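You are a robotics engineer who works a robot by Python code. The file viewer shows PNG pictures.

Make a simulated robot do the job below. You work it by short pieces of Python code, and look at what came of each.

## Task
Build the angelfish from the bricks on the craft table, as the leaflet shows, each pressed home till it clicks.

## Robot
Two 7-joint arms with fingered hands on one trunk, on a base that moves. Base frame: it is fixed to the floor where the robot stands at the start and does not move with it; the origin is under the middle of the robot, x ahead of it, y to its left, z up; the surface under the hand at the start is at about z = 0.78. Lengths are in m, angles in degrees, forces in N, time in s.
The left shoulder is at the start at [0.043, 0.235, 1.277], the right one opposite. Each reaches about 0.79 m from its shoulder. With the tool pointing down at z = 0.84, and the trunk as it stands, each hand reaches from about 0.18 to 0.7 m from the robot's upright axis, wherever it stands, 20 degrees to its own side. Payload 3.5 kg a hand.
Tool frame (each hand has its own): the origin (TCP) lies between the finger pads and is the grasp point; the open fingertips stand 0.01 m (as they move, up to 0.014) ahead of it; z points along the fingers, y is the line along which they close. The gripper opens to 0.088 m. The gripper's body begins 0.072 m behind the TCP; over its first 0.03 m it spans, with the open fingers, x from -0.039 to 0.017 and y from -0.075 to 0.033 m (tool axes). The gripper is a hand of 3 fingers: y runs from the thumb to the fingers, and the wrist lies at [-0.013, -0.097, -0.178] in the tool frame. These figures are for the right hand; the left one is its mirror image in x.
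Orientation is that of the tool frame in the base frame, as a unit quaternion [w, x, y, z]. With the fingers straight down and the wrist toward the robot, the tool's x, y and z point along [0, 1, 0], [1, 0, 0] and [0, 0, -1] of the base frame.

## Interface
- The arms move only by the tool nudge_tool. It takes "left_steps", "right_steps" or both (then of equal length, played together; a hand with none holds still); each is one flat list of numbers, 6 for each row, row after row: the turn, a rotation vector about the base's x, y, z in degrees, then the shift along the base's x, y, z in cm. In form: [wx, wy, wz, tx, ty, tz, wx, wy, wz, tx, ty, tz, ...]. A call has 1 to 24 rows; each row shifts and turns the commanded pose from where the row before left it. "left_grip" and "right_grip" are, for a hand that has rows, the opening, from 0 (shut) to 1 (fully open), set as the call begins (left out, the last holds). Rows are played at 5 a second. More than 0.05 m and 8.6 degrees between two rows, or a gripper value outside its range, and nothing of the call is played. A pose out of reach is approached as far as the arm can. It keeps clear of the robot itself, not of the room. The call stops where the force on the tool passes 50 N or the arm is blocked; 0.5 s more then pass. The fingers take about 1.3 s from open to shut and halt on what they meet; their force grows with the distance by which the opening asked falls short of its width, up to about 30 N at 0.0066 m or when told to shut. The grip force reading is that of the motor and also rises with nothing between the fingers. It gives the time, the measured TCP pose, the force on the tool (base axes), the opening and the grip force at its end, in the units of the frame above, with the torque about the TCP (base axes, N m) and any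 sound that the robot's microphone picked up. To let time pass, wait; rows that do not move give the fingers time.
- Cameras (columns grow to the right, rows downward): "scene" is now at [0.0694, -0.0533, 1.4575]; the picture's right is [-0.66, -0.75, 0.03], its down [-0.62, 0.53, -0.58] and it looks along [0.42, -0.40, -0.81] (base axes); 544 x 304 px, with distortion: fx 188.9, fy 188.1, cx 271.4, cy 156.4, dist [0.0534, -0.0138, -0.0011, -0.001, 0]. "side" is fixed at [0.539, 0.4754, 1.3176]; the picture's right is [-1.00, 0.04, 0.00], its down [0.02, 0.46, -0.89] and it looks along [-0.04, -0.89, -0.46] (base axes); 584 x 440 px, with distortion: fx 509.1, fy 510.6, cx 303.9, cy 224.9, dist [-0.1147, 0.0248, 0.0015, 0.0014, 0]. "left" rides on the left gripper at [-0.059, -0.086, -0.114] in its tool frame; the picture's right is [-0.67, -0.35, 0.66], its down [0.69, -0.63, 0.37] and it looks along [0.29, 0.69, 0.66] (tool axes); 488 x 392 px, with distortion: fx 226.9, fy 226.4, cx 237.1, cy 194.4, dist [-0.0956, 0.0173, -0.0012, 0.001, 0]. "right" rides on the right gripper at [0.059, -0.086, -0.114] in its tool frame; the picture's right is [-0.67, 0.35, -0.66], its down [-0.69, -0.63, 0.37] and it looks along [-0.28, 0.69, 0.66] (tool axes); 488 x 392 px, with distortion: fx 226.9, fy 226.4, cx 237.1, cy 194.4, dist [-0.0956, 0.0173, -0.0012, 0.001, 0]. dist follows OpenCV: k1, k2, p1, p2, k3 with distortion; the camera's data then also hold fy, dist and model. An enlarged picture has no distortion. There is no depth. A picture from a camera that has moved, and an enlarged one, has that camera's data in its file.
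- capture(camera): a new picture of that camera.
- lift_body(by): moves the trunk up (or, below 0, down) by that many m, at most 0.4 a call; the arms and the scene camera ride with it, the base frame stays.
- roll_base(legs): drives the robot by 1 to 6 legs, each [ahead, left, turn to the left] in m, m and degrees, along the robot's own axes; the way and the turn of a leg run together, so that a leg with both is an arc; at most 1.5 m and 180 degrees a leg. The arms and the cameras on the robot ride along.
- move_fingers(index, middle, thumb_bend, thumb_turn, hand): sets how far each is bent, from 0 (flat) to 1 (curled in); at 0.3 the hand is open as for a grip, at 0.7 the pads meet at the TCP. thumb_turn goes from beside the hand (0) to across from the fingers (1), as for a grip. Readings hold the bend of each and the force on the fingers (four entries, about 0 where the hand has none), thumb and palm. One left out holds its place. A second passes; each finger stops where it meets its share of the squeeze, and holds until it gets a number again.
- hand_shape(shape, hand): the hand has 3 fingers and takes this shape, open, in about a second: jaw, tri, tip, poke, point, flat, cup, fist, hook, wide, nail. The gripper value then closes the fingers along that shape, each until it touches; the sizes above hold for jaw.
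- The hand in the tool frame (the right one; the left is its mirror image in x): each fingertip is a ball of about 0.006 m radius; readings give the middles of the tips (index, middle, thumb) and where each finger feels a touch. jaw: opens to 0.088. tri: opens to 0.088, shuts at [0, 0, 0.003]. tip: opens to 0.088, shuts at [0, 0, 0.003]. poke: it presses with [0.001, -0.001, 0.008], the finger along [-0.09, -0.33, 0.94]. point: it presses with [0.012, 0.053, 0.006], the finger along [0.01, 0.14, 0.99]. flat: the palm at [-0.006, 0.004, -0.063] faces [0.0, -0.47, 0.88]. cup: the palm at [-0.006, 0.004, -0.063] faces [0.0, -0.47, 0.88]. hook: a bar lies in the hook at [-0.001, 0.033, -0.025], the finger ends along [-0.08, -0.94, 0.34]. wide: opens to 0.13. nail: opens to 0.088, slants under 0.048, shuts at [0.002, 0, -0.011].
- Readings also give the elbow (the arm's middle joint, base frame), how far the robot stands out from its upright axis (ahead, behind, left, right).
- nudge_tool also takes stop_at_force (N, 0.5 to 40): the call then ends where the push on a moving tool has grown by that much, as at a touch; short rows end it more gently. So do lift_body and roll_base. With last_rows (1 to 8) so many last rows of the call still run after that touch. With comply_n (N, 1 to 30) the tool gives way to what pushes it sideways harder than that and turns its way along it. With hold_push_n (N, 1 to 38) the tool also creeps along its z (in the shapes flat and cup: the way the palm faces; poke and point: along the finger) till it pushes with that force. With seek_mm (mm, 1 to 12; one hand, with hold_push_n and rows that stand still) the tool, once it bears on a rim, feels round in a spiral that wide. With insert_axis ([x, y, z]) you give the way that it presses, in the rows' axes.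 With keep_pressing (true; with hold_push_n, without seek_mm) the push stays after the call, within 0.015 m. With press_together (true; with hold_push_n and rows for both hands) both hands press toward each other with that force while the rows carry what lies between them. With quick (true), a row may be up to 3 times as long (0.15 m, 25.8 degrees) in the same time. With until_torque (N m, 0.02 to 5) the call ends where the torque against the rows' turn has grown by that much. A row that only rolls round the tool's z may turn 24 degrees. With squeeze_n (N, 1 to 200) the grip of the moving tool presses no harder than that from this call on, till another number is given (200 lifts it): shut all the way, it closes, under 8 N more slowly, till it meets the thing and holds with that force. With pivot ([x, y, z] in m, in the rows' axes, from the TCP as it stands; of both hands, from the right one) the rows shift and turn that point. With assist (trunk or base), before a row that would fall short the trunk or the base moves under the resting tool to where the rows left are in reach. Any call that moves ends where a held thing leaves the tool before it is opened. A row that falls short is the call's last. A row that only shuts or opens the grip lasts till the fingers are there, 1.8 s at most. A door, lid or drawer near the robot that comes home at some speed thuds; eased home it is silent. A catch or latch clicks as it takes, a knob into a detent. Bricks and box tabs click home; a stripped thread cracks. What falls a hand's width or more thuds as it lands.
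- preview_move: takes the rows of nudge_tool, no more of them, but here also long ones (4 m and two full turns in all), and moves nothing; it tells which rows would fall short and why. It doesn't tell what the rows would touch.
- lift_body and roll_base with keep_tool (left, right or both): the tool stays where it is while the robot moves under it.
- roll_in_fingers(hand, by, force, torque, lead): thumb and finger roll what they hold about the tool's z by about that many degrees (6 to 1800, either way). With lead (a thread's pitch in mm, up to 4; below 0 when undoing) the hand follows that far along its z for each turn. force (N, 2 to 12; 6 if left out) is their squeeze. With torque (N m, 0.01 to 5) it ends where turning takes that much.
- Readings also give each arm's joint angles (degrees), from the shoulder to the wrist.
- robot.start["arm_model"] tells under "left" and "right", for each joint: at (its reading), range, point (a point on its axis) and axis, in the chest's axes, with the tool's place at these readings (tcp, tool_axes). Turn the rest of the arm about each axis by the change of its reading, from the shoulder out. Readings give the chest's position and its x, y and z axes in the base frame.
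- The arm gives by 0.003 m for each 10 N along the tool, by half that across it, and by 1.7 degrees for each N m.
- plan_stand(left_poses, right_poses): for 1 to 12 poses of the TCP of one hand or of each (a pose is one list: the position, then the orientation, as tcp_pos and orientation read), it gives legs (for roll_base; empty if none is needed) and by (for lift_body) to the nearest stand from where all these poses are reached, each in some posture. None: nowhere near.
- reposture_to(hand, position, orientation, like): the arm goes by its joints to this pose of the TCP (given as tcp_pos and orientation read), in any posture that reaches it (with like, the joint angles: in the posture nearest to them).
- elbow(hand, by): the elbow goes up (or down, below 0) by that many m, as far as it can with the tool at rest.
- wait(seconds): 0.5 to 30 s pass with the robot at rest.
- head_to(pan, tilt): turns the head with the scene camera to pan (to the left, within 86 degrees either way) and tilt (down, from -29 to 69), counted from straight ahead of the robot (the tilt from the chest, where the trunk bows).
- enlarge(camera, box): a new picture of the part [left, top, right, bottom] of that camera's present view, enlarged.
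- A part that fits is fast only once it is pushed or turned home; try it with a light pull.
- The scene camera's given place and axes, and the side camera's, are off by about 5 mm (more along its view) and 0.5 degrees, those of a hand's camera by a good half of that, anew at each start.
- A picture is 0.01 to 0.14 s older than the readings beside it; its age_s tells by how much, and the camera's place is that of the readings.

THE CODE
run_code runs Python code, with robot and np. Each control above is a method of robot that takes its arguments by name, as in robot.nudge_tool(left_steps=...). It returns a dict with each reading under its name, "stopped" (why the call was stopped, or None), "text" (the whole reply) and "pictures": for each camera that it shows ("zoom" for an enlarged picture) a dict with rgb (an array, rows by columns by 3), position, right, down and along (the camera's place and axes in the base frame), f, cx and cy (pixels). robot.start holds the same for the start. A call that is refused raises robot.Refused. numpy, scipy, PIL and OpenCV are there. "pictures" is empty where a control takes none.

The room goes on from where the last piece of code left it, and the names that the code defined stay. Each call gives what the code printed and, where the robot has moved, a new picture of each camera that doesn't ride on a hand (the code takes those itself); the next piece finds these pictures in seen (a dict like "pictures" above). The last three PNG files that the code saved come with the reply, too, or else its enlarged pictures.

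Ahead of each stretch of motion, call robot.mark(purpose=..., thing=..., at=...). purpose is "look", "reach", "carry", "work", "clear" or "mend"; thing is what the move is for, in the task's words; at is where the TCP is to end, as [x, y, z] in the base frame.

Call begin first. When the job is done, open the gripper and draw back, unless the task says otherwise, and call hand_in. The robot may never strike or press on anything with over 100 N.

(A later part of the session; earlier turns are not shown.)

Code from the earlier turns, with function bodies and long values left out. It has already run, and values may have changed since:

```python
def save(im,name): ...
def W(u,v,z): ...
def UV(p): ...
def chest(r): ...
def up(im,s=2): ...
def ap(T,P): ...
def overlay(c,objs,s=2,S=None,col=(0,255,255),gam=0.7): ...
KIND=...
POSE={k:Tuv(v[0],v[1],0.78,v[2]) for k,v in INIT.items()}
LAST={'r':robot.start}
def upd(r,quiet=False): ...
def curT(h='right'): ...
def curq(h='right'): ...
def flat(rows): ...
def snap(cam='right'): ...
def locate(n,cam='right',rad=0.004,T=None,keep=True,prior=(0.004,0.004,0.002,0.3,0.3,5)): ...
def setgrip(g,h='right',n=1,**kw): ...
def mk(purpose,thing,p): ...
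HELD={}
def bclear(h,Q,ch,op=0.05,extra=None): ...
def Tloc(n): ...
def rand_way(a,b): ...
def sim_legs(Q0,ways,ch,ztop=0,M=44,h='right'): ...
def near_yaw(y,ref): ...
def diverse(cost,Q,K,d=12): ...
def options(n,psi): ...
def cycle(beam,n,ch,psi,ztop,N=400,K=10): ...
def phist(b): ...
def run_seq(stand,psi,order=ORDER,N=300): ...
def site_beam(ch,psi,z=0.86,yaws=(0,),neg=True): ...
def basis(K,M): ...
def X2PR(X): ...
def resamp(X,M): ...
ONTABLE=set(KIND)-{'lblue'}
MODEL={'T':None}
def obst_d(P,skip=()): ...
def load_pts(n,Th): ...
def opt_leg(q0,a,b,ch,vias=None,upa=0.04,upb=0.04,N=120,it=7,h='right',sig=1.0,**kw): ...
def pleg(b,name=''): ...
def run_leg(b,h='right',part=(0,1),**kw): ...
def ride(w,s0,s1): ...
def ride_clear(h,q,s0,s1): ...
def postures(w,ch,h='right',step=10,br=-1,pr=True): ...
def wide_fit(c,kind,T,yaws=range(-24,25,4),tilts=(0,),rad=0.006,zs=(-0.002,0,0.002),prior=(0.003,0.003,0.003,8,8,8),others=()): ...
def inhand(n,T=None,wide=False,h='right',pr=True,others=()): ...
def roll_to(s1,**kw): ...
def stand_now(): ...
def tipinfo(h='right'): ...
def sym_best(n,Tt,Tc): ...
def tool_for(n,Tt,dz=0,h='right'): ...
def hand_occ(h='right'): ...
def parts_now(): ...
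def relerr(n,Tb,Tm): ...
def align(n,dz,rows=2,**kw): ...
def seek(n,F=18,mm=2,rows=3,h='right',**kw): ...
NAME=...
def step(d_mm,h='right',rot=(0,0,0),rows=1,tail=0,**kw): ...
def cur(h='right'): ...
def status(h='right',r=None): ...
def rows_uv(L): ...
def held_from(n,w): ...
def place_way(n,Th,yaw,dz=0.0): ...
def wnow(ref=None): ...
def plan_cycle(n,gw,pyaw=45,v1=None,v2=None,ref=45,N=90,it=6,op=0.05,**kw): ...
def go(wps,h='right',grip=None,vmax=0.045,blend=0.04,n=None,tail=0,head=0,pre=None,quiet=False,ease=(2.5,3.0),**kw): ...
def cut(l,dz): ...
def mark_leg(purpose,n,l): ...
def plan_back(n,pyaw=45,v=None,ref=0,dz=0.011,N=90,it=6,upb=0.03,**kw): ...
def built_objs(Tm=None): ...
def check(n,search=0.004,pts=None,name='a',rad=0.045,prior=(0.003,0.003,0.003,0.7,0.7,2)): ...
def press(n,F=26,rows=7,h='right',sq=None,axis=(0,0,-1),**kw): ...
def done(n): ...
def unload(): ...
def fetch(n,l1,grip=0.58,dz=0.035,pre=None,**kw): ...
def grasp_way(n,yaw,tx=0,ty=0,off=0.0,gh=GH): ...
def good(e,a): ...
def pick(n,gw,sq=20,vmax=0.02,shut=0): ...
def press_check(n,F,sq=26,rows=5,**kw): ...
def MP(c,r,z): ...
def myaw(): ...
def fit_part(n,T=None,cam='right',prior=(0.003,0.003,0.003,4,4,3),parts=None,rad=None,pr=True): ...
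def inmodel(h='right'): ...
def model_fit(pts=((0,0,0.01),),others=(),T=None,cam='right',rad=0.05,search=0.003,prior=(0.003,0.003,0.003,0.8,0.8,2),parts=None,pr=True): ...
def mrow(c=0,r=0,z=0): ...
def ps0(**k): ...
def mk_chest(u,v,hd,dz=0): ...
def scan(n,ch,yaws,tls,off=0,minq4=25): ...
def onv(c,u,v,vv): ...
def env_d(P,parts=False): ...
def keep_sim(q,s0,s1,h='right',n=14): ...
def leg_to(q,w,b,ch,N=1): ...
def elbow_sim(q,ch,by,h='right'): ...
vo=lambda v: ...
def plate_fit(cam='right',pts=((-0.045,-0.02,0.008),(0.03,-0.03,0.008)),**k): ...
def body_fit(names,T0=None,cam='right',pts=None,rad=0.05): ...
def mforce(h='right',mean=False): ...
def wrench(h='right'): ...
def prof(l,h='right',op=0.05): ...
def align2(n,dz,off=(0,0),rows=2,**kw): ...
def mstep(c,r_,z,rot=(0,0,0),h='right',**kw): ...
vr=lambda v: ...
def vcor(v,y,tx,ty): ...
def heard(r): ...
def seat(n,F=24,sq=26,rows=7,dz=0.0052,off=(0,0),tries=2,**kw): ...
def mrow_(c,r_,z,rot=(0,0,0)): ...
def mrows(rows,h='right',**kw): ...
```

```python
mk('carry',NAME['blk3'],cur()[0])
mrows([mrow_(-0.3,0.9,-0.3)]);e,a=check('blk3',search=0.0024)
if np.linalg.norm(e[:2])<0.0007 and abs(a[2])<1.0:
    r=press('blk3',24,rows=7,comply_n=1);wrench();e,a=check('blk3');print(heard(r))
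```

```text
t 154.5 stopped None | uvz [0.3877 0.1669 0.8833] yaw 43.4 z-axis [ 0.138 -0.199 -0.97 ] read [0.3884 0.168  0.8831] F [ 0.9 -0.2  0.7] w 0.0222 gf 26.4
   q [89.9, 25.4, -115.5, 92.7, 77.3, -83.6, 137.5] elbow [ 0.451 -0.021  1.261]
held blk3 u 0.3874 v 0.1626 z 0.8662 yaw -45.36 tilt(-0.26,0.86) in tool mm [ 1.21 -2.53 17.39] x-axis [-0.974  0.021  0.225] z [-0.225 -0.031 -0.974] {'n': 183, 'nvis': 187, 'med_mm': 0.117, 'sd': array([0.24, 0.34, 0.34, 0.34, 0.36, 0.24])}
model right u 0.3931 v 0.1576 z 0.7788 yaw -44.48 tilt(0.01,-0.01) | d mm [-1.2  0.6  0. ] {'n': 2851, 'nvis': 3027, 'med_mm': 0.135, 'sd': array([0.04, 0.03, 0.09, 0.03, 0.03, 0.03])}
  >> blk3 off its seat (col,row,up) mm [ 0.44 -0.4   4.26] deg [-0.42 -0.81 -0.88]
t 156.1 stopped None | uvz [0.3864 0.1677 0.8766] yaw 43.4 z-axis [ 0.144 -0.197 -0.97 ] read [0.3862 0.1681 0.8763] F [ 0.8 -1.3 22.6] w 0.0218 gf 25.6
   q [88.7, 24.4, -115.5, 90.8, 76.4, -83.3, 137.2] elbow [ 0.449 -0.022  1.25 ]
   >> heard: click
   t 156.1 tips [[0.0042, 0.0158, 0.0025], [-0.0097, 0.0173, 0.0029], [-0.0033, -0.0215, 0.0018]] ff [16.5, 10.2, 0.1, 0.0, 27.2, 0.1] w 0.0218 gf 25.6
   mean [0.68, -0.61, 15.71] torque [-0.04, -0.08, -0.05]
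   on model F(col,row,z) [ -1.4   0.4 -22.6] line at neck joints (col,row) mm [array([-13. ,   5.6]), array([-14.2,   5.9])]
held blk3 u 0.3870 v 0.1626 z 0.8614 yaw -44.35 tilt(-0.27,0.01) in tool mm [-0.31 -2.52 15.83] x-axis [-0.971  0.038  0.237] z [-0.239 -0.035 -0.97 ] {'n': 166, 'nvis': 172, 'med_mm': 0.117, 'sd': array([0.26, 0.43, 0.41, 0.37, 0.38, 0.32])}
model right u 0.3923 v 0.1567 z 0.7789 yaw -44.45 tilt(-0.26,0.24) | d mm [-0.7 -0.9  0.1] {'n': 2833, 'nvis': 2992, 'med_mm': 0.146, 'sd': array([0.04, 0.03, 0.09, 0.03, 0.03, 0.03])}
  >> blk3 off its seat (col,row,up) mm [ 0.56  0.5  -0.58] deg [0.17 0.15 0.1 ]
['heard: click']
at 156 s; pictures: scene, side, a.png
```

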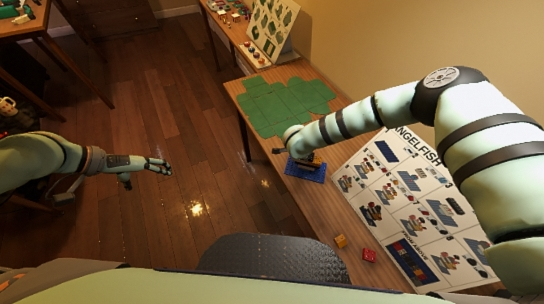

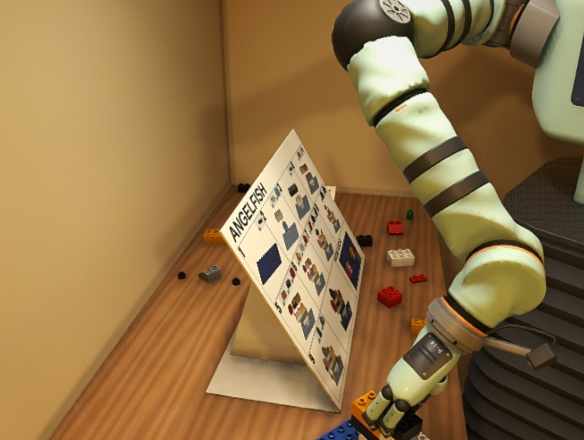

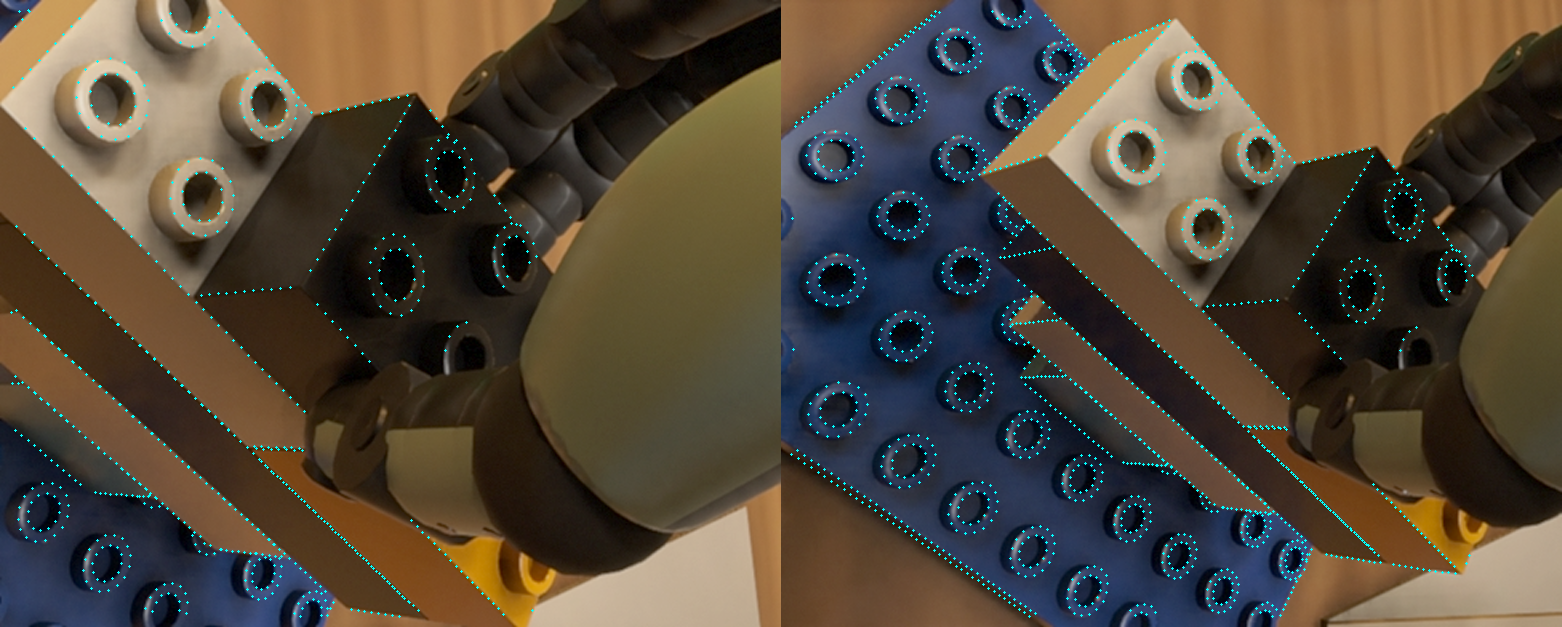

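```python
done('blk3');ch=chest(LAST['r']);res={}
for (y,tx,ty) in [(96,5,-12),(96,4,-15),(96,6,-10)]:
    gw=grasp_way('orB',y,tx,ty,off=0.011,gh=0.018)
    for nm,v,sg in (('cor',vcor(-0.363,y,tx,ty),0.7),('rnd',vr(-0.363),1.0)):
        l=opt_leg(curq(),wnow(45),gw,ch,vias=v,upa=0.035,upb=0.05,skip=('orB',),N=110,it=7,op=0.05,endm=0.01,sig=sg);pleg(l,str((y,tx,ty,nm)));res[y,tx,ty,nm]=l
```

```text
(96, 5, -12, 'cor') cost 1.20 arm/hand/self/joint/err/viol/len [ 33  26 190  30   2   0  94] qend [  26   76 -112   37   23   65   14]
(96, 5, -12, 'rnd') cost 1.23 arm/hand/self/joint/err/viol/len [ 33  27 190  31   2   0 100] qend [  21   77 -100   38   14   63   17]
(96, 4, -15, 'cor') cost 1.10 arm/hand/self/joint/err/viol/len [ 42  27 190  28   1   0  94] qend [  22   78 -103   41   22   61   11]
(96, 4, -15, 'rnd') cost 1.07 arm/hand/self/joint/err/viol/len [ 42  25 190  30   1   0  99] qend [  24   78 -109   41   26   62    9]
(96, 6, -10, 'cor') cost 1.46 arm/hand/self/joint/err/viol/len [ 27  25 190  31   1   0  96] qend [  23   76 -103   35   12   64   20]
(96, 6, -10, 'rnd') cost 1.75 arm/hand/self/joint/err/viol/len [ 27  20 190  29   3   0 103] qend [  23   76 -104   35   14   65   20]
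at 156 s; pictures: none, as the robot has not moved
```

```python
l1=res[96,5,-12,'cor'];X=l1['X'];f=np.where(X[:,2]>0.862)[0][-1]/89;print(f,X[int(round(f*89))].round(3))
mk('reach',NAME['orB'],W(*X[int(round(f*89)),:3]))
r=run_leg(l1,part=(0,f),grip=0.58,pre=unload()+[(0,0,0)],vmax=0.048)
ch=chest(LAST['r']);print([round(float(x[0])*1000) for x in bclear('right',curq()[None],ch)[:3]])
T,c=locate('orB',rad=0.006,prior=(0.005,0.005,0.004,0.4,0.4,5));POSE['orB']=T
save(overlay(c,[(KIND['orB'],T)],2),'a');save(up(snap('right')['rgb'],2),'b')
```

```text
0.8089887640449438 [  0.752  -0.318   0.864  89.552   2.776 -11.414]
t 162.1 stopped None | uvz [ 0.7527 -0.3197  0.8625] yaw 89.3 z-axis [ 0.195 -0.057 -0.979] read [ 0.7531 -0.321   0.8605] F [ 0.2 -0.1  0.4] w 0.05 gf 0.0
   q [40.1, 93.4, -113.5, 65.8, 24.4, 46.8, 22.4] elbow [ 0.549 -0.391  1.27 ]
   rows 24 err mm [ 1.  -1.9 -1.1] deg [-0.44  0.16 -0.21]
[44, 45, 332]
orB right u 0.7675 v -0.3629 z 0.7804 yaw 6.05 tilt(-0.53,0.16) | d mm [0.6 0.1 0.2] {'n': 334, 'nvis': 345, 'med_mm': 0.09, 'sd': array([0.25, 0.1 , 0.36, 0.23, 0.26, 0.14])}
at 162 s; pictures: scene, side, a.png, b.png
```

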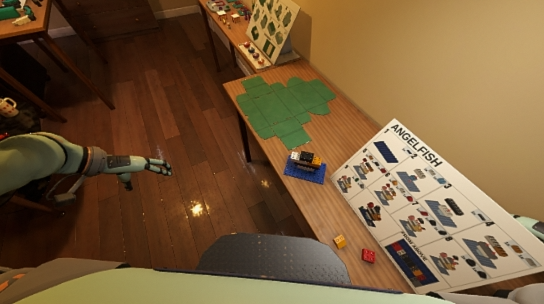

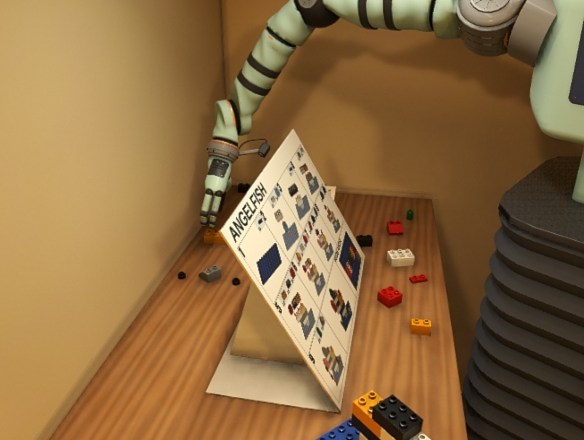

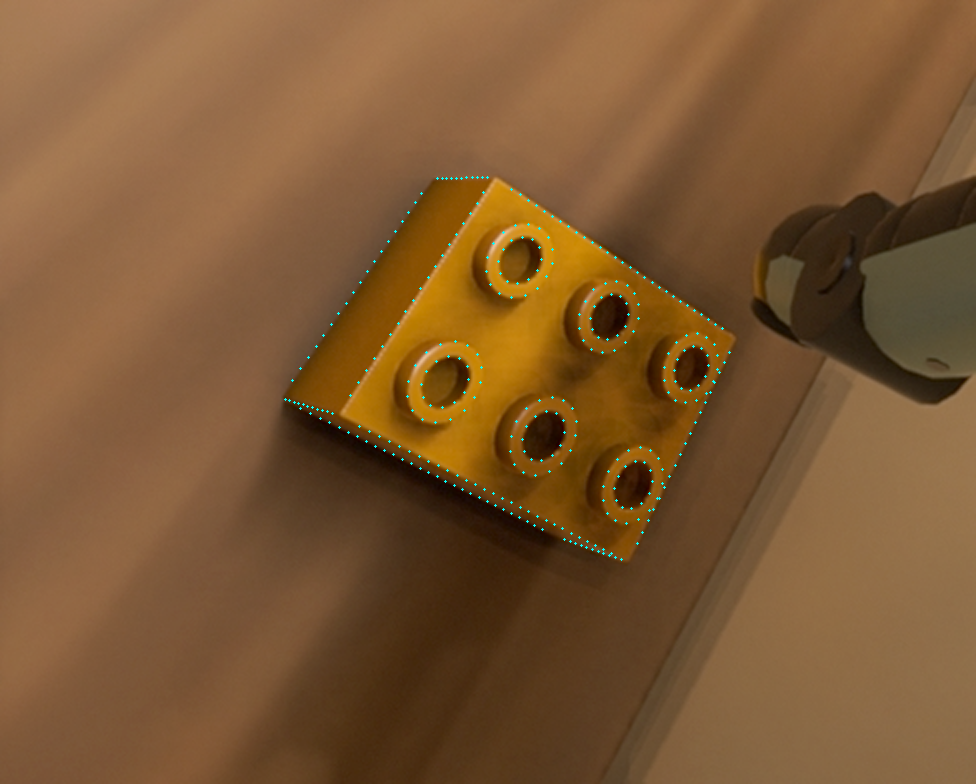

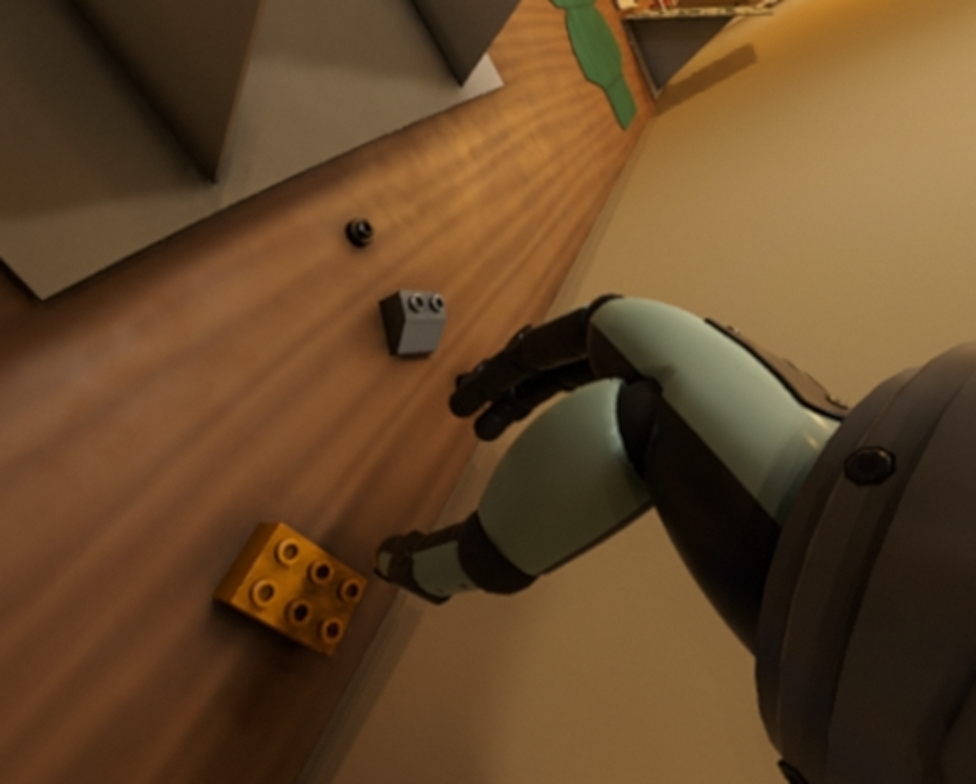

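```python
def descend(n,gw,via,ref,upb=0.035,op=0.05,shut=True,sq=20,minc=(18,12),tol=(3.5,4,2.5)):
    ch=chest(LAST['r'])
    l=opt_leg(curq(),wnow(ref),gw,ch,vias=[via],upa=0,upb=upb,skip=(n,),N=100,it=5,op=op,endm=0.01);pleg(l)
    if not(l['info'][0]>minc[0] and l['info'][1]>minc[1] and l['info'][5]<1.5): print('NOT RUN');return
    ex=held_from(n,gw)[:3,3]*1000
    mark_leg('reach',n,l);r=run_leg(l,vmax=0.028)
    T,c=locate(n,rad=0.003,prior=(0.004,0.004,0.004,0.4,0.4,5));POSE[n]=T;pt=ap(np.linalg.inv(curT()),T[:3,3])*1000;print('in tool',pt.round(1),'expected',ex.round(1));im=overlay(c,[(KIND[n],T)],1.6)
    if shut and (np.abs(pt-ex)<tol).all():
        setgrip(0,squeeze_n=sq);ONTABLE.discard(n);T,c=inhand(n,POSE[n]);im=np.hstack([im,overlay(c,[(KIND[n],T)],1.6)])
    save(im,'a')
gw=grasp_way('orB',96,5,-12,off=0.010,gh=0.018)
descend('orB',gw,[0.753,-0.345,0.845],92)
if 'orB' not in ONTABLE:
    best=None
    for k in range(2):
        l=plan_back('orB',v=vcor(-0.363,96,5,-12)[::-1],ref=96,dz=0.012,N=130,it=8,upb=0.04,sig=0.7)
        if best is None or l['cost']<best['cost']: best=l
    l2=best
```

```text
cost 0.27 arm/hand/self/joint/err/viol/len [ 32  37 319  33   0   0   8] qend [  26   77 -113   38   24   64   13]
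t 163.3 stopped None | uvz [ 0.7539 -0.3607  0.7971] yaw 96.1 z-axis [ 0.212 -0.062 -0.975] read [ 0.7538 -0.3597  0.7972] F [-0.6 -0.2  0.4] w 0.05 gf 0.1
   q [26.6, 77.9, -111.7, 40.9, 23.7, 62.6, 13.2] elbow [ 0.543 -0.376  1.185]
   rows 5 err mm [-1.3  1.1 -0.7] deg [0.05 0.24 0.06]
orB right u 0.7671 v -0.3640 z 0.7795 yaw 5.71 tilt(-0.40,-0.02) | d mm [-0.3 -1.1 -0.9] {'n': 139, 'nvis': 144, 'med_mm': 0.106, 'sd': array([0.36, 0.48, 0.56, 0.3 , 0.31, 0.37])}
in tool [-8.9 -3.2 20.3] expected [-8.2 -0.9 19.8]
t 164.8 stopped None | uvz [ 0.7543 -0.3605  0.7971] yaw 96.2 z-axis [ 0.215 -0.062 -0.975] read [ 0.7541 -0.3606  0.7966] F [ 0.  -0.1 -1.2] w 0.0278 gf 19.7
   q [26.5, 77.9, -111.6, 40.9, 23.9, 62.4, 13.2] elbow [ 0.543 -0.376  1.185]
   tips [[0.0049, 0.0179, 0.0027], [-0.0087, 0.0178, 0.0023], [-0.0004, -0.0219, 0.0023]] ff [6.2, 2.6, 0.0, 0.1, 8.9, 0.0]
held orB u 0.7679 v -0.3624 z 0.7792 yaw 5.20 tilt(-0.36,0.57) in tool mm [-9.28 -1.87 20.46] x-axis [-0.979 -0.017  0.203] z [-0.202 -0.076 -0.977] {'n': 133, 'nvis': 136, 'med_mm': 0.056, 'sd': array([0.29, 0.22, 0.41, 0.38, 0.43, 0.21])}
  back  cost 1.17 arm/hand/self/joint/err/viol/len [ 32  26 202  26   1   0  89] qend [  90   34 -117  100   71  -78  134]
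  back  cost 1.16 arm/hand/self/joint/err/viol/len [ 32  27 202  22   1   0  88] qend [  93   32 -121  100   72  -74  135]
at 165 s; pictures: scene, side, a.png
```

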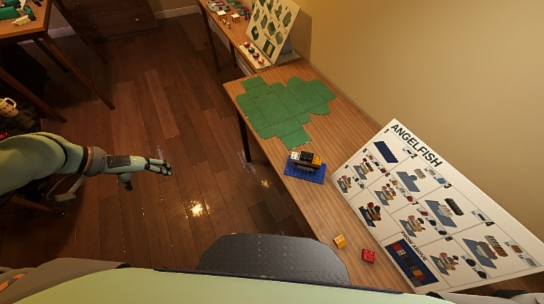

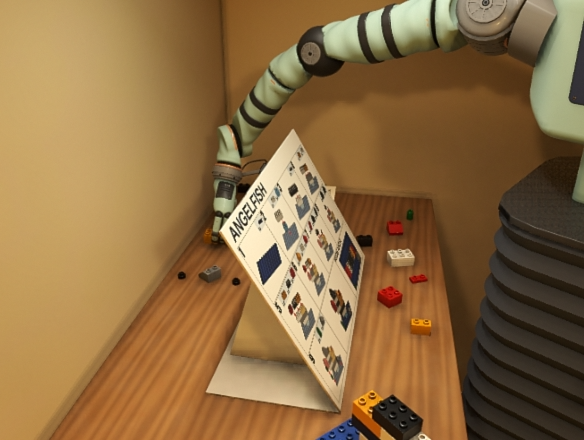

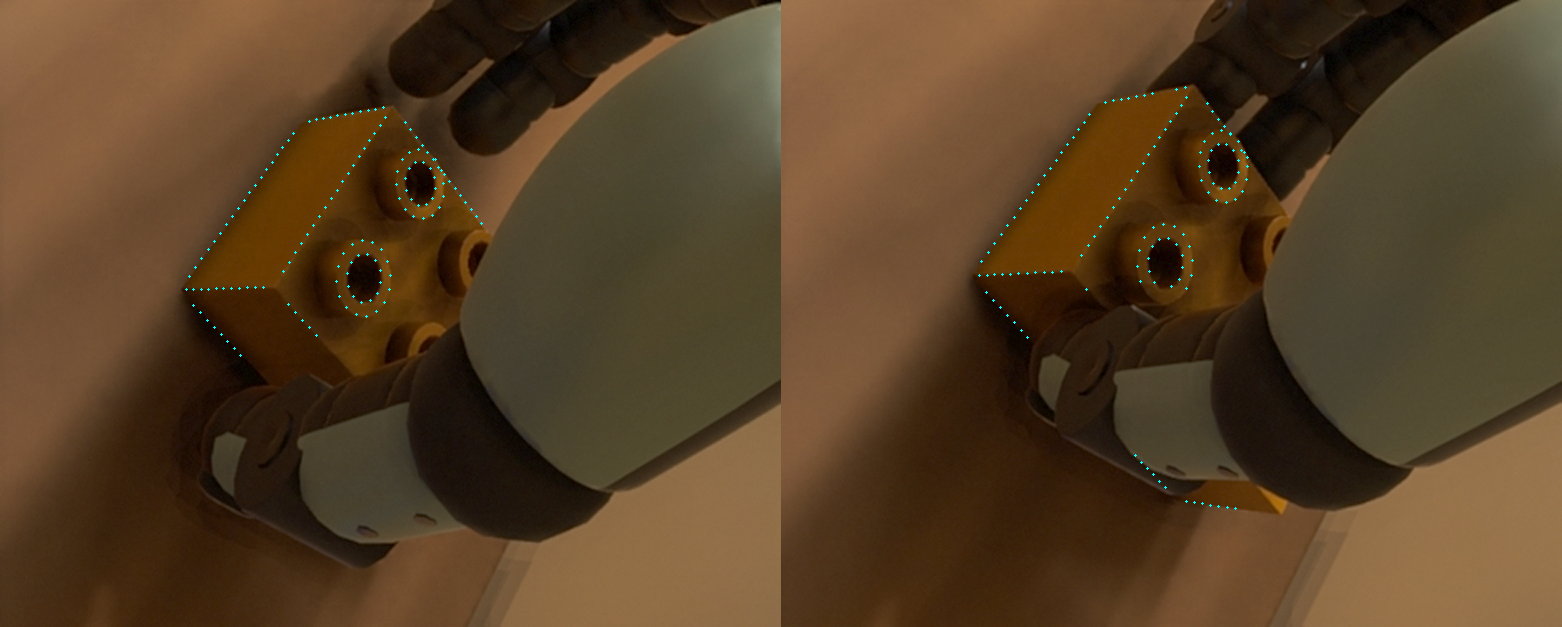

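```python
l=cut(l2,0.013);l['X'][-1,:3]+=UV(MODEL['T'][:3,0])*0.001
mark_leg('carry','orB',l);r=run_leg(l,vmax=0.048);e,a=check('orB')
```

```text
t 170.1 stopped None | uvz [0.4158 0.1404 0.907 ] yaw 46.5 z-axis [ 0.103 -0.2   -0.974] read [0.416  0.1394 0.9055] F [ 0.  -0.1  0.4] w 0.0233 gf 19.8
   q [95.5, 33.9, -120.4, 102.6, 73.7, -75.2, 134.9] elbow [ 0.478 -0.045  1.296]
   rows 21 err mm [1.9 0.5 1.8] deg [-0.18 -0.16 -0.05]
held orB u 0.4232 v 0.1289 z 0.8884 yaw -44.36 tilt(1.64,1.86) in tool mm [-8.95 -1.83 21.2 ] x-axis [-0.977 -0.014  0.211] z [-0.21  -0.033 -0.977] {'n': 119, 'nvis': 127, 'med_mm': 0.085, 'sd': array([0.3 , 0.26, 0.47, 0.47, 0.44, 0.22])}
model right u 0.3923 v 0.1570 z 0.7795 yaw -44.65 tilt(-0.16,0.11) | d mm [-0.   0.3  0.6] {'n': 2883, 'nvis': 3038, 'med_mm': 0.143, 'sd': array([0.03, 0.03, 0.09, 0.03, 0.02, 0.03])}
  >> orB off its seat (col,row,up) mm [ 2.02  1.76 25.55] deg [-2.51  0.06  0.3 ]
at 170 s; pictures: scene, side, a.png
```

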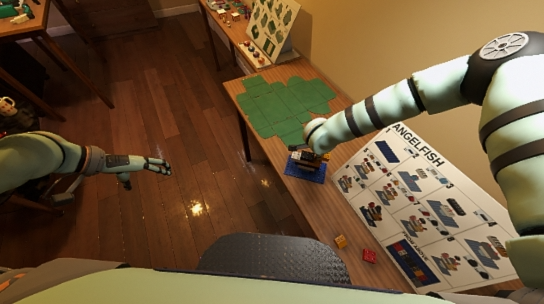

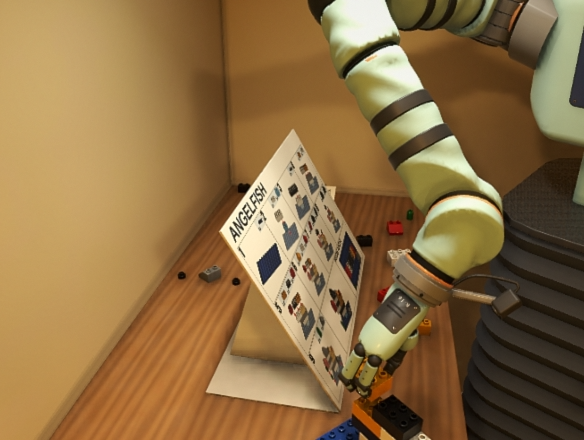

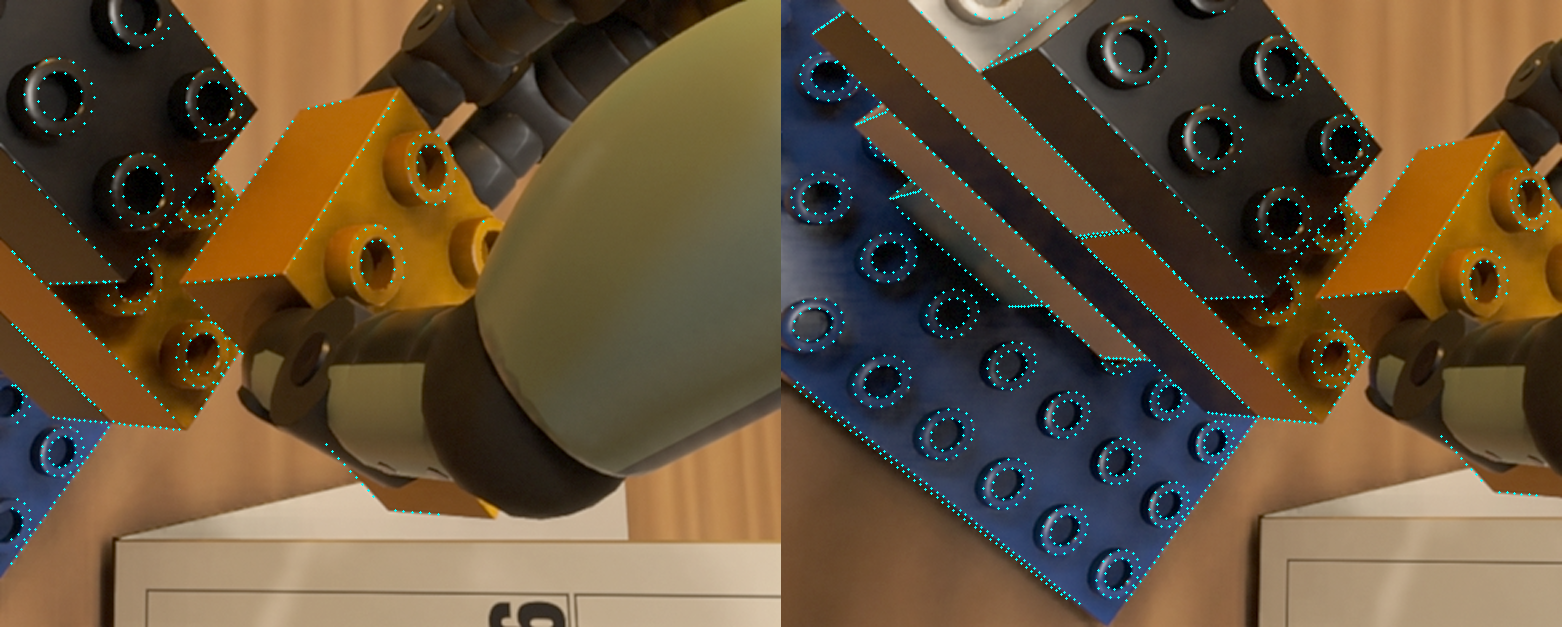

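```python
align2('orB',0.0055,(0.0008,0),rows=4);e,a=check('orB',search=0.0024)
```

```text
t 171.2 stopped None | uvz [0.4137 0.1387 0.8865] yaw 46.0 z-axis [ 0.13  -0.171 -0.977] read [0.4138 0.1401 0.8859] F [ 0.9 -0.   0.3] w 0.0233 gf 19.7
   q [92.8, 31.3, -121.3, 101.2, 70.0, -77.5, 140.1] elbow [ 0.474 -0.041  1.279]
   rows 4 err mm [ 0.5 -0.7 -0.6] deg [-0.01  0.09 -0.16]
held orB u 0.4203 v 0.1279 z 0.8687 yaw -44.83 tilt(-0.46,0.26) in tool mm [-8.19 -2.53 20.06] x-axis [-0.979 -0.015  0.204] z [-0.204 -0.036 -0.978] {'n': 113, 'nvis': 132, 'med_mm': 0.083, 'sd': array([0.4 , 0.29, 0.44, 0.42, 0.51, 0.24])}
model right u 0.3931 v 0.1564 z 0.7793 yaw -44.68 tilt(-0.12,0.09) | d mm [ 0.8 -0.6 -0.2] {'n': 2692, 'nvis': 2867, 'med_mm': 0.151, 'sd': array([0.03, 0.03, 0.08, 0.03, 0.02, 0.03])}
  >> orB off its seat (col,row,up) mm [-0.4  -1.08  6.15] deg [ 0.12 -0.36 -0.15]
at 171 s; pictures: scene, side, a.png
```

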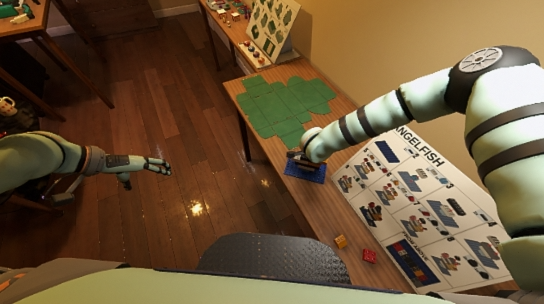

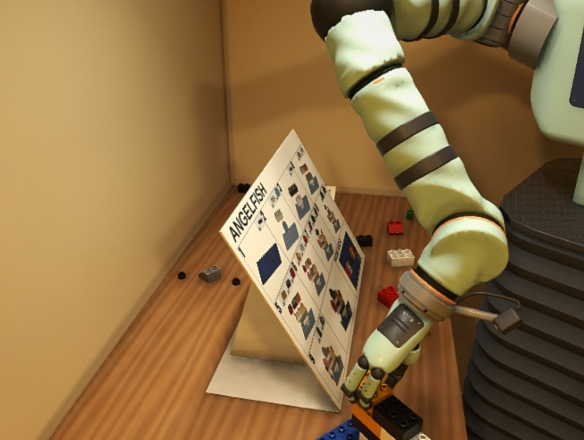

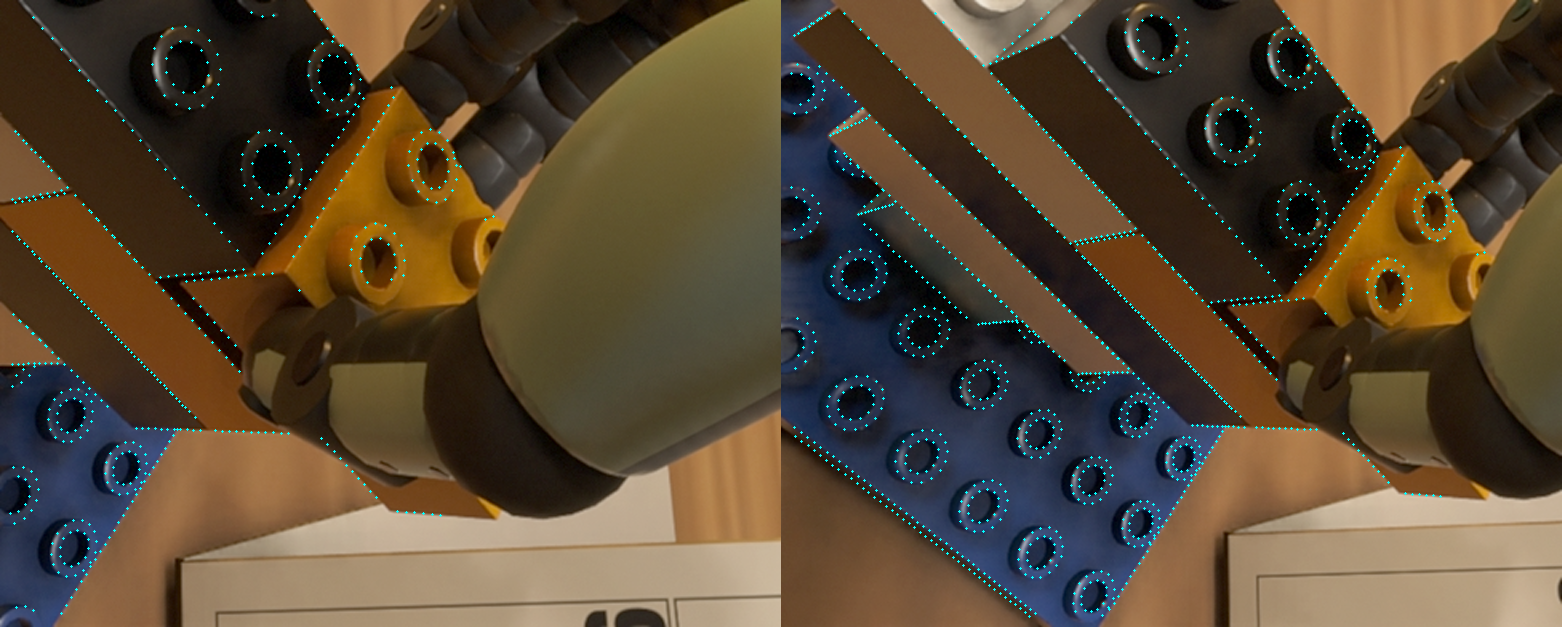

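```python
mrows([mrow_(0.2,0.7,-1.0)]);e,a=check('orB',search=0.0024)
def dax(sc,sr=0):
    v=MODEL['T'][:3,:3]@np.array([sc,sr,-1.0]);return v/np.linalg.norm(v)
print(HELD['orB'][:3,3]*1000)
if np.linalg.norm(e[:2])<0.0009 and abs(a[2])<1.0:
    r=press('orB',16,rows=7,axis=dax(-0.2,-0.03),comply_n=1);wrench();e,a=check('orB');print(heard(r))
```

```text
t 171.7 stopped None | uvz [0.4121 0.1397 0.8855] yaw 46.0 z-axis [ 0.13  -0.169 -0.977] read [0.4135 0.1388 0.8841] F [-0.1 -0.7  0. ] w 0.0233 gf 20.0
   q [92.6, 31.3, -121.4, 101.0, 69.9, -77.5, 140.2] elbow [ 0.471 -0.04   1.278]
held orB u 0.4188 v 0.1290 z 0.8677 yaw -44.79 tilt(-0.45,0.05) in tool mm [-8.16 -2.54 20.03] x-axis [-0.979 -0.015  0.205] z [-0.204 -0.037 -0.978] {'n': 112, 'nvis': 131, 'med_mm': 0.075, 'sd': array([0.45, 0.31, 0.47, 0.42, 0.54, 0.26])}
model right u 0.3914 v 0.1577 z 0.7797 yaw -44.64 tilt(-0.10,-0.01) | d mm [-1.7  1.3  0.4] {'n': 2630, 'nvis': 2794, 'med_mm': 0.15, 'sd': array([0.03, 0.03, 0.08, 0.03, 0.02, 0.03])}
  >> orB off its seat (col,row,up) mm [-0.28 -1.09  4.77] deg [ 0.2  -0.3  -0.15]
[-8.1596 -2.536  20.0301]
at 172 s; pictures: scene, side, a.png
```

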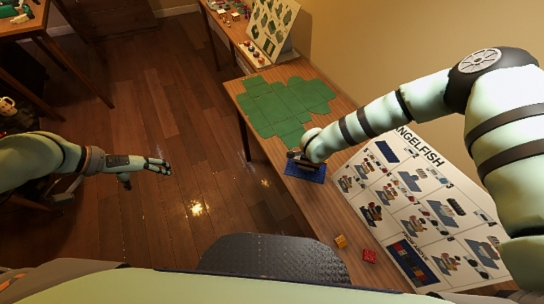

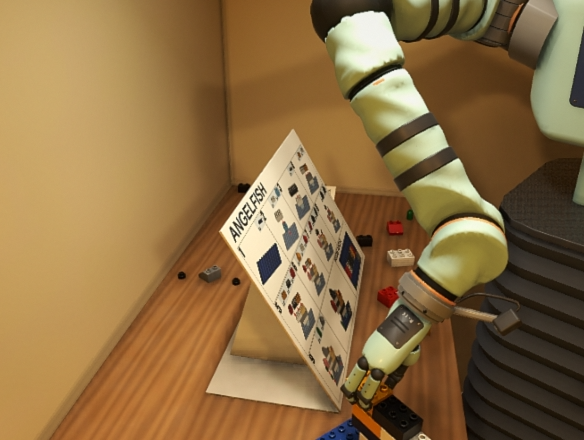

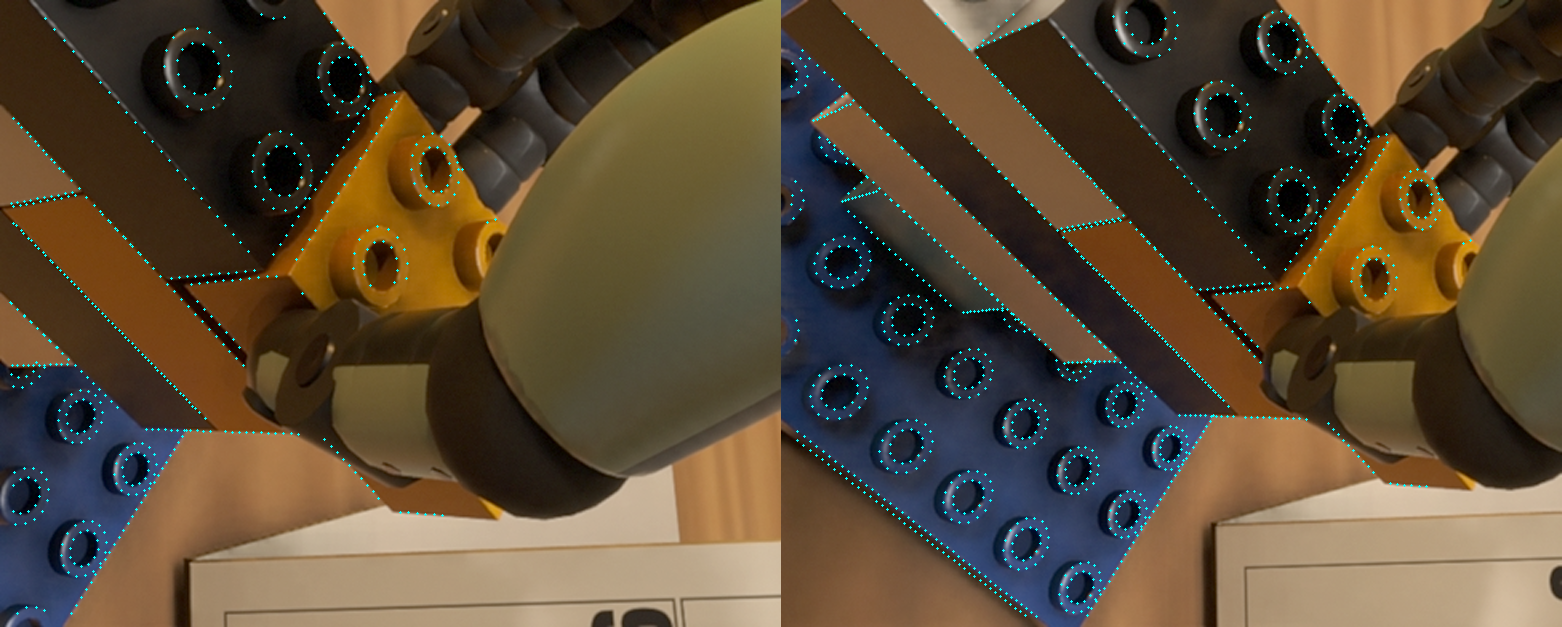

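```python
mrows([mrow_(0.15,0.8,-0.2)]);e,a=check('orB',search=0.0024)
print(HELD['orB'][:3,3]*1000)
if np.linalg.norm(e[:2])<0.00085 and abs(a[2])<1.0:
    r=press('orB',16,rows=7,axis=dax(-0.2,-0.03),comply_n=1);wrench();e,a=check('orB');print(heard(r))
```

```text
t 172.4 stopped None | uvz [0.4152 0.1391 0.8861] yaw 46.0 z-axis [ 0.129 -0.171 -0.977] read [0.4156 0.1411 0.8842] F [ 0.4 -0.5 -0.3] w 0.0233 gf 19.9
   q [92.5, 31.5, -121.3, 100.9, 69.8, -77.2, 139.8] elbow [ 0.473 -0.04   1.28 ]
held orB u 0.4220 v 0.1282 z 0.8684 yaw -44.73 tilt(-0.71,0.58) in tool mm [-8.41 -2.5  20.03] x-axis [-0.98  -0.013  0.197] z [-0.196 -0.035 -0.98 ] {'n': 111, 'nvis': 130, 'med_mm': 0.074, 'sd': array([0.42, 0.3 , 0.45, 0.44, 0.53, 0.24])}
model right u 0.3931 v 0.1564 z 0.7799 yaw -44.69 tilt(-0.11,0.10) | d mm [ 1.7 -1.3  0.2] {'n': 2751, 'nvis': 2920, 'med_mm': 0.147, 'sd': array([0.03, 0.03, 0.08, 0.03, 0.02, 0.03])}
  >> orB off its seat (col,row,up) mm [0.68 0.28 5.11] deg [ 0.09 -0.77 -0.04]
[-8.4076 -2.5005 20.0334]
t 173.9 stopped None | uvz [0.4135 0.1405 0.8796] yaw 45.8 z-axis [ 0.134 -0.168 -0.977] read [0.4138 0.1411 0.8797] F [ 3.3 -1.9 13.9] w 0.0244 gf 19.8
   q [91.5, 30.5, -121.2, 99.2, 69.5, -77.3, 139.8] elbow [ 0.47  -0.038  1.275]
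   t 173.9 tips [[0.0049, 0.0171, 0.0021], [-0.0092, 0.0171, 0.0019], [-0.0006, -0.0205, 0.0021]] ff [13.6, 8.3, 0.0, 0.0, 20.2, 0.0] w 0.0244 gf 19.8
   mean [1.26, -2.16, 9.67] torque [-0.02, -0.01, -0.11]
   on model F(col,row,z) [ -3.7  -1.  -13.9] line at neck joints (col,row) mm [array([ 7.8, -2.6]), array([ 2.6, -4. ])]
held orB u 0.4218 v 0.1283 z 0.8637 yaw -44.03 tilt(-2.31,1.23) in tool mm [-10.7   -2.53  18.74] x-axis [-0.985  0.001  0.17 ] z [-0.17  -0.041 -0.985] {'n': 108, 'nvis': 127, 'med_mm': 0.085, 'sd': array([0.5 , 0.31, 0.48, 0.44, 0.57, 0.27])}
model right u 0.3929 v 0.1564 z 0.7796 yaw -44.48 tilt(-0.16,-0.02) | d mm [-0.2 -0.  -0.3] {'n': 2652, 'nvis': 2807, 'med_mm': 0.153, 'sd': array([0.03, 0.03, 0.07, 0.03, 0.02, 0.03])}
  >> orB off its seat (col,row,up) mm [0.55 0.4  0.78] deg [ 0.61 -2.41  0.46]
[]
at 174 s; pictures: scene, side, a.png
```

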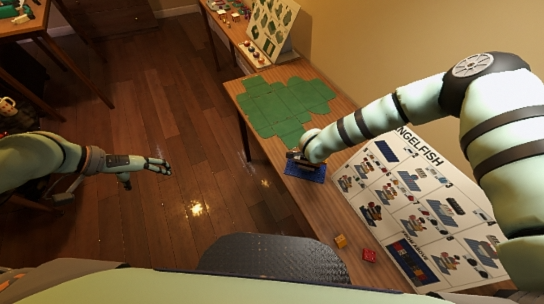

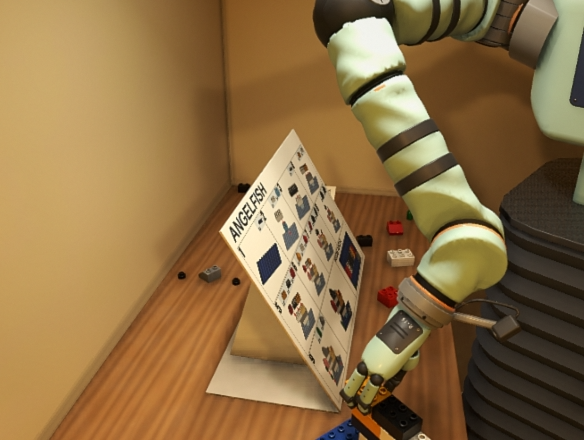

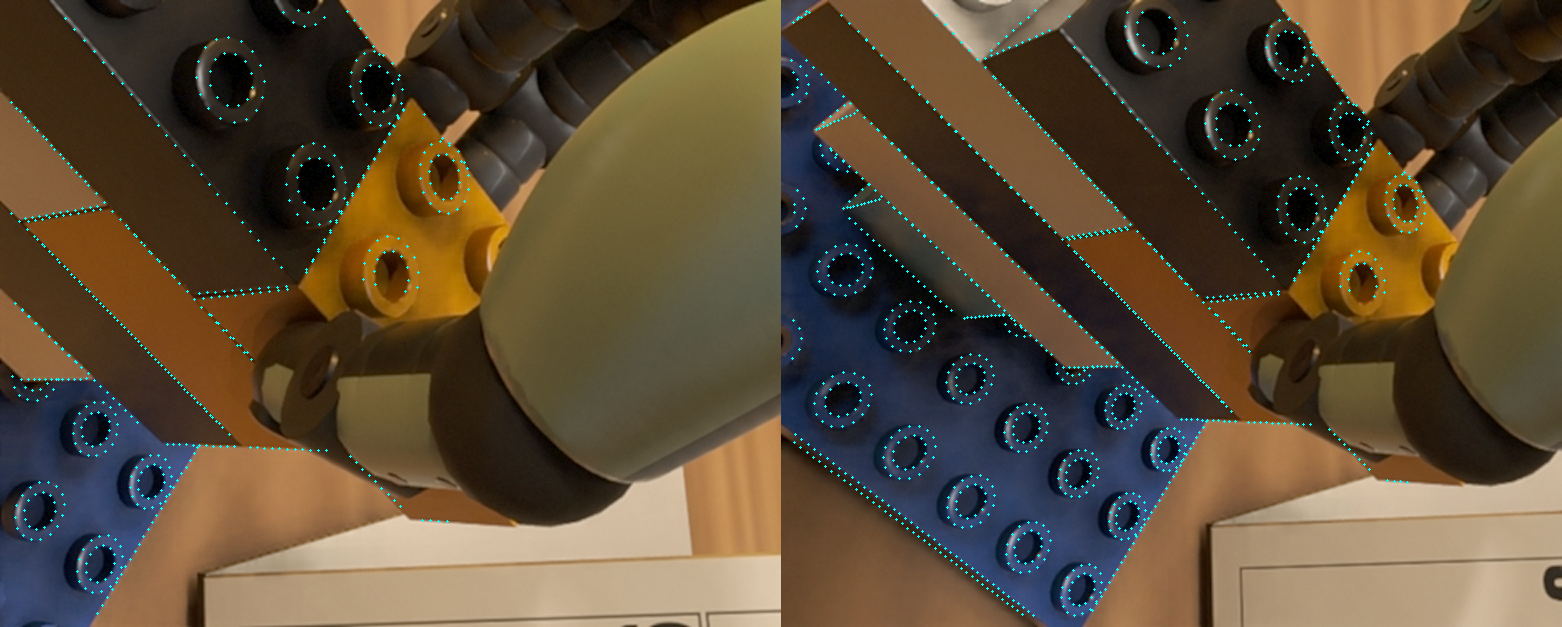

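```python
inmodel()
r=press('orB',23,rows=7,sq=25,axis=dax(-0.13,-0.0),comply_n=1);wrench();e,a=check('orB');print(heard(r))
```

```text
TCP in model mm [26.1  3.3 99.9]
t 175.6 stopped None | uvz [0.4146 0.1408 0.8776] yaw 45.8 z-axis [ 0.136 -0.166 -0.977] read [0.4137 0.1416 0.8768] F [ 2.5 -0.4 20.9] w 0.0235 gf 25.4
   q [91.1, 30.4, -121.2, 98.9, 69.1, -77.2, 139.8] elbow [ 0.474 -0.039  1.271]
   >> heard: click
   t 175.6 tips [[0.0049, 0.0171, 0.0021], [-0.0092, 0.0171, 0.0019], [-0.0023, -0.0207, 0.002]] ff [18.1, 9.9, 0.0, 0.0, 25.9, 0.1] w 0.0235 gf 25.4
   mean [2.29, -2.99, 20.21] torque [0.06, -0.06, -0.08]
   on model F(col,row,z) [ -2.1  -1.5 -20.9] line at neck joints (col,row) mm [array([18.5,  3. ]), array([16.6,  1.6])]
held orB u 0.4243 v 0.1283 z 0.8621 yaw -44.19 tilt(-1.73,1.05) in tool mm [-11.92  -1.86  18.51] x-axis [-0.984 -0.001  0.179] z [-0.179 -0.033 -0.983] {'n': 104, 'nvis': 121, 'med_mm': 0.086, 'sd': array([0.55, 0.34, 0.53, 0.45, 0.64, 0.29])}
model right u 0.3942 v 0.1567 z 0.7793 yaw -44.52 tilt(-0.13,0.01) | d mm [ 1.3  0.3 -0.4] {'n': 2704, 'nvis': 2862, 'med_mm': 0.149, 'sd': array([0.03, 0.03, 0.07, 0.03, 0.02, 0.03])}
  >> orB off its seat (col,row,up) mm [ 1.47  1.01 -0.41] deg [ 0.38 -1.88  0.34]
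['heard: click']
at 176 s; pictures: scene, side, a.png
```

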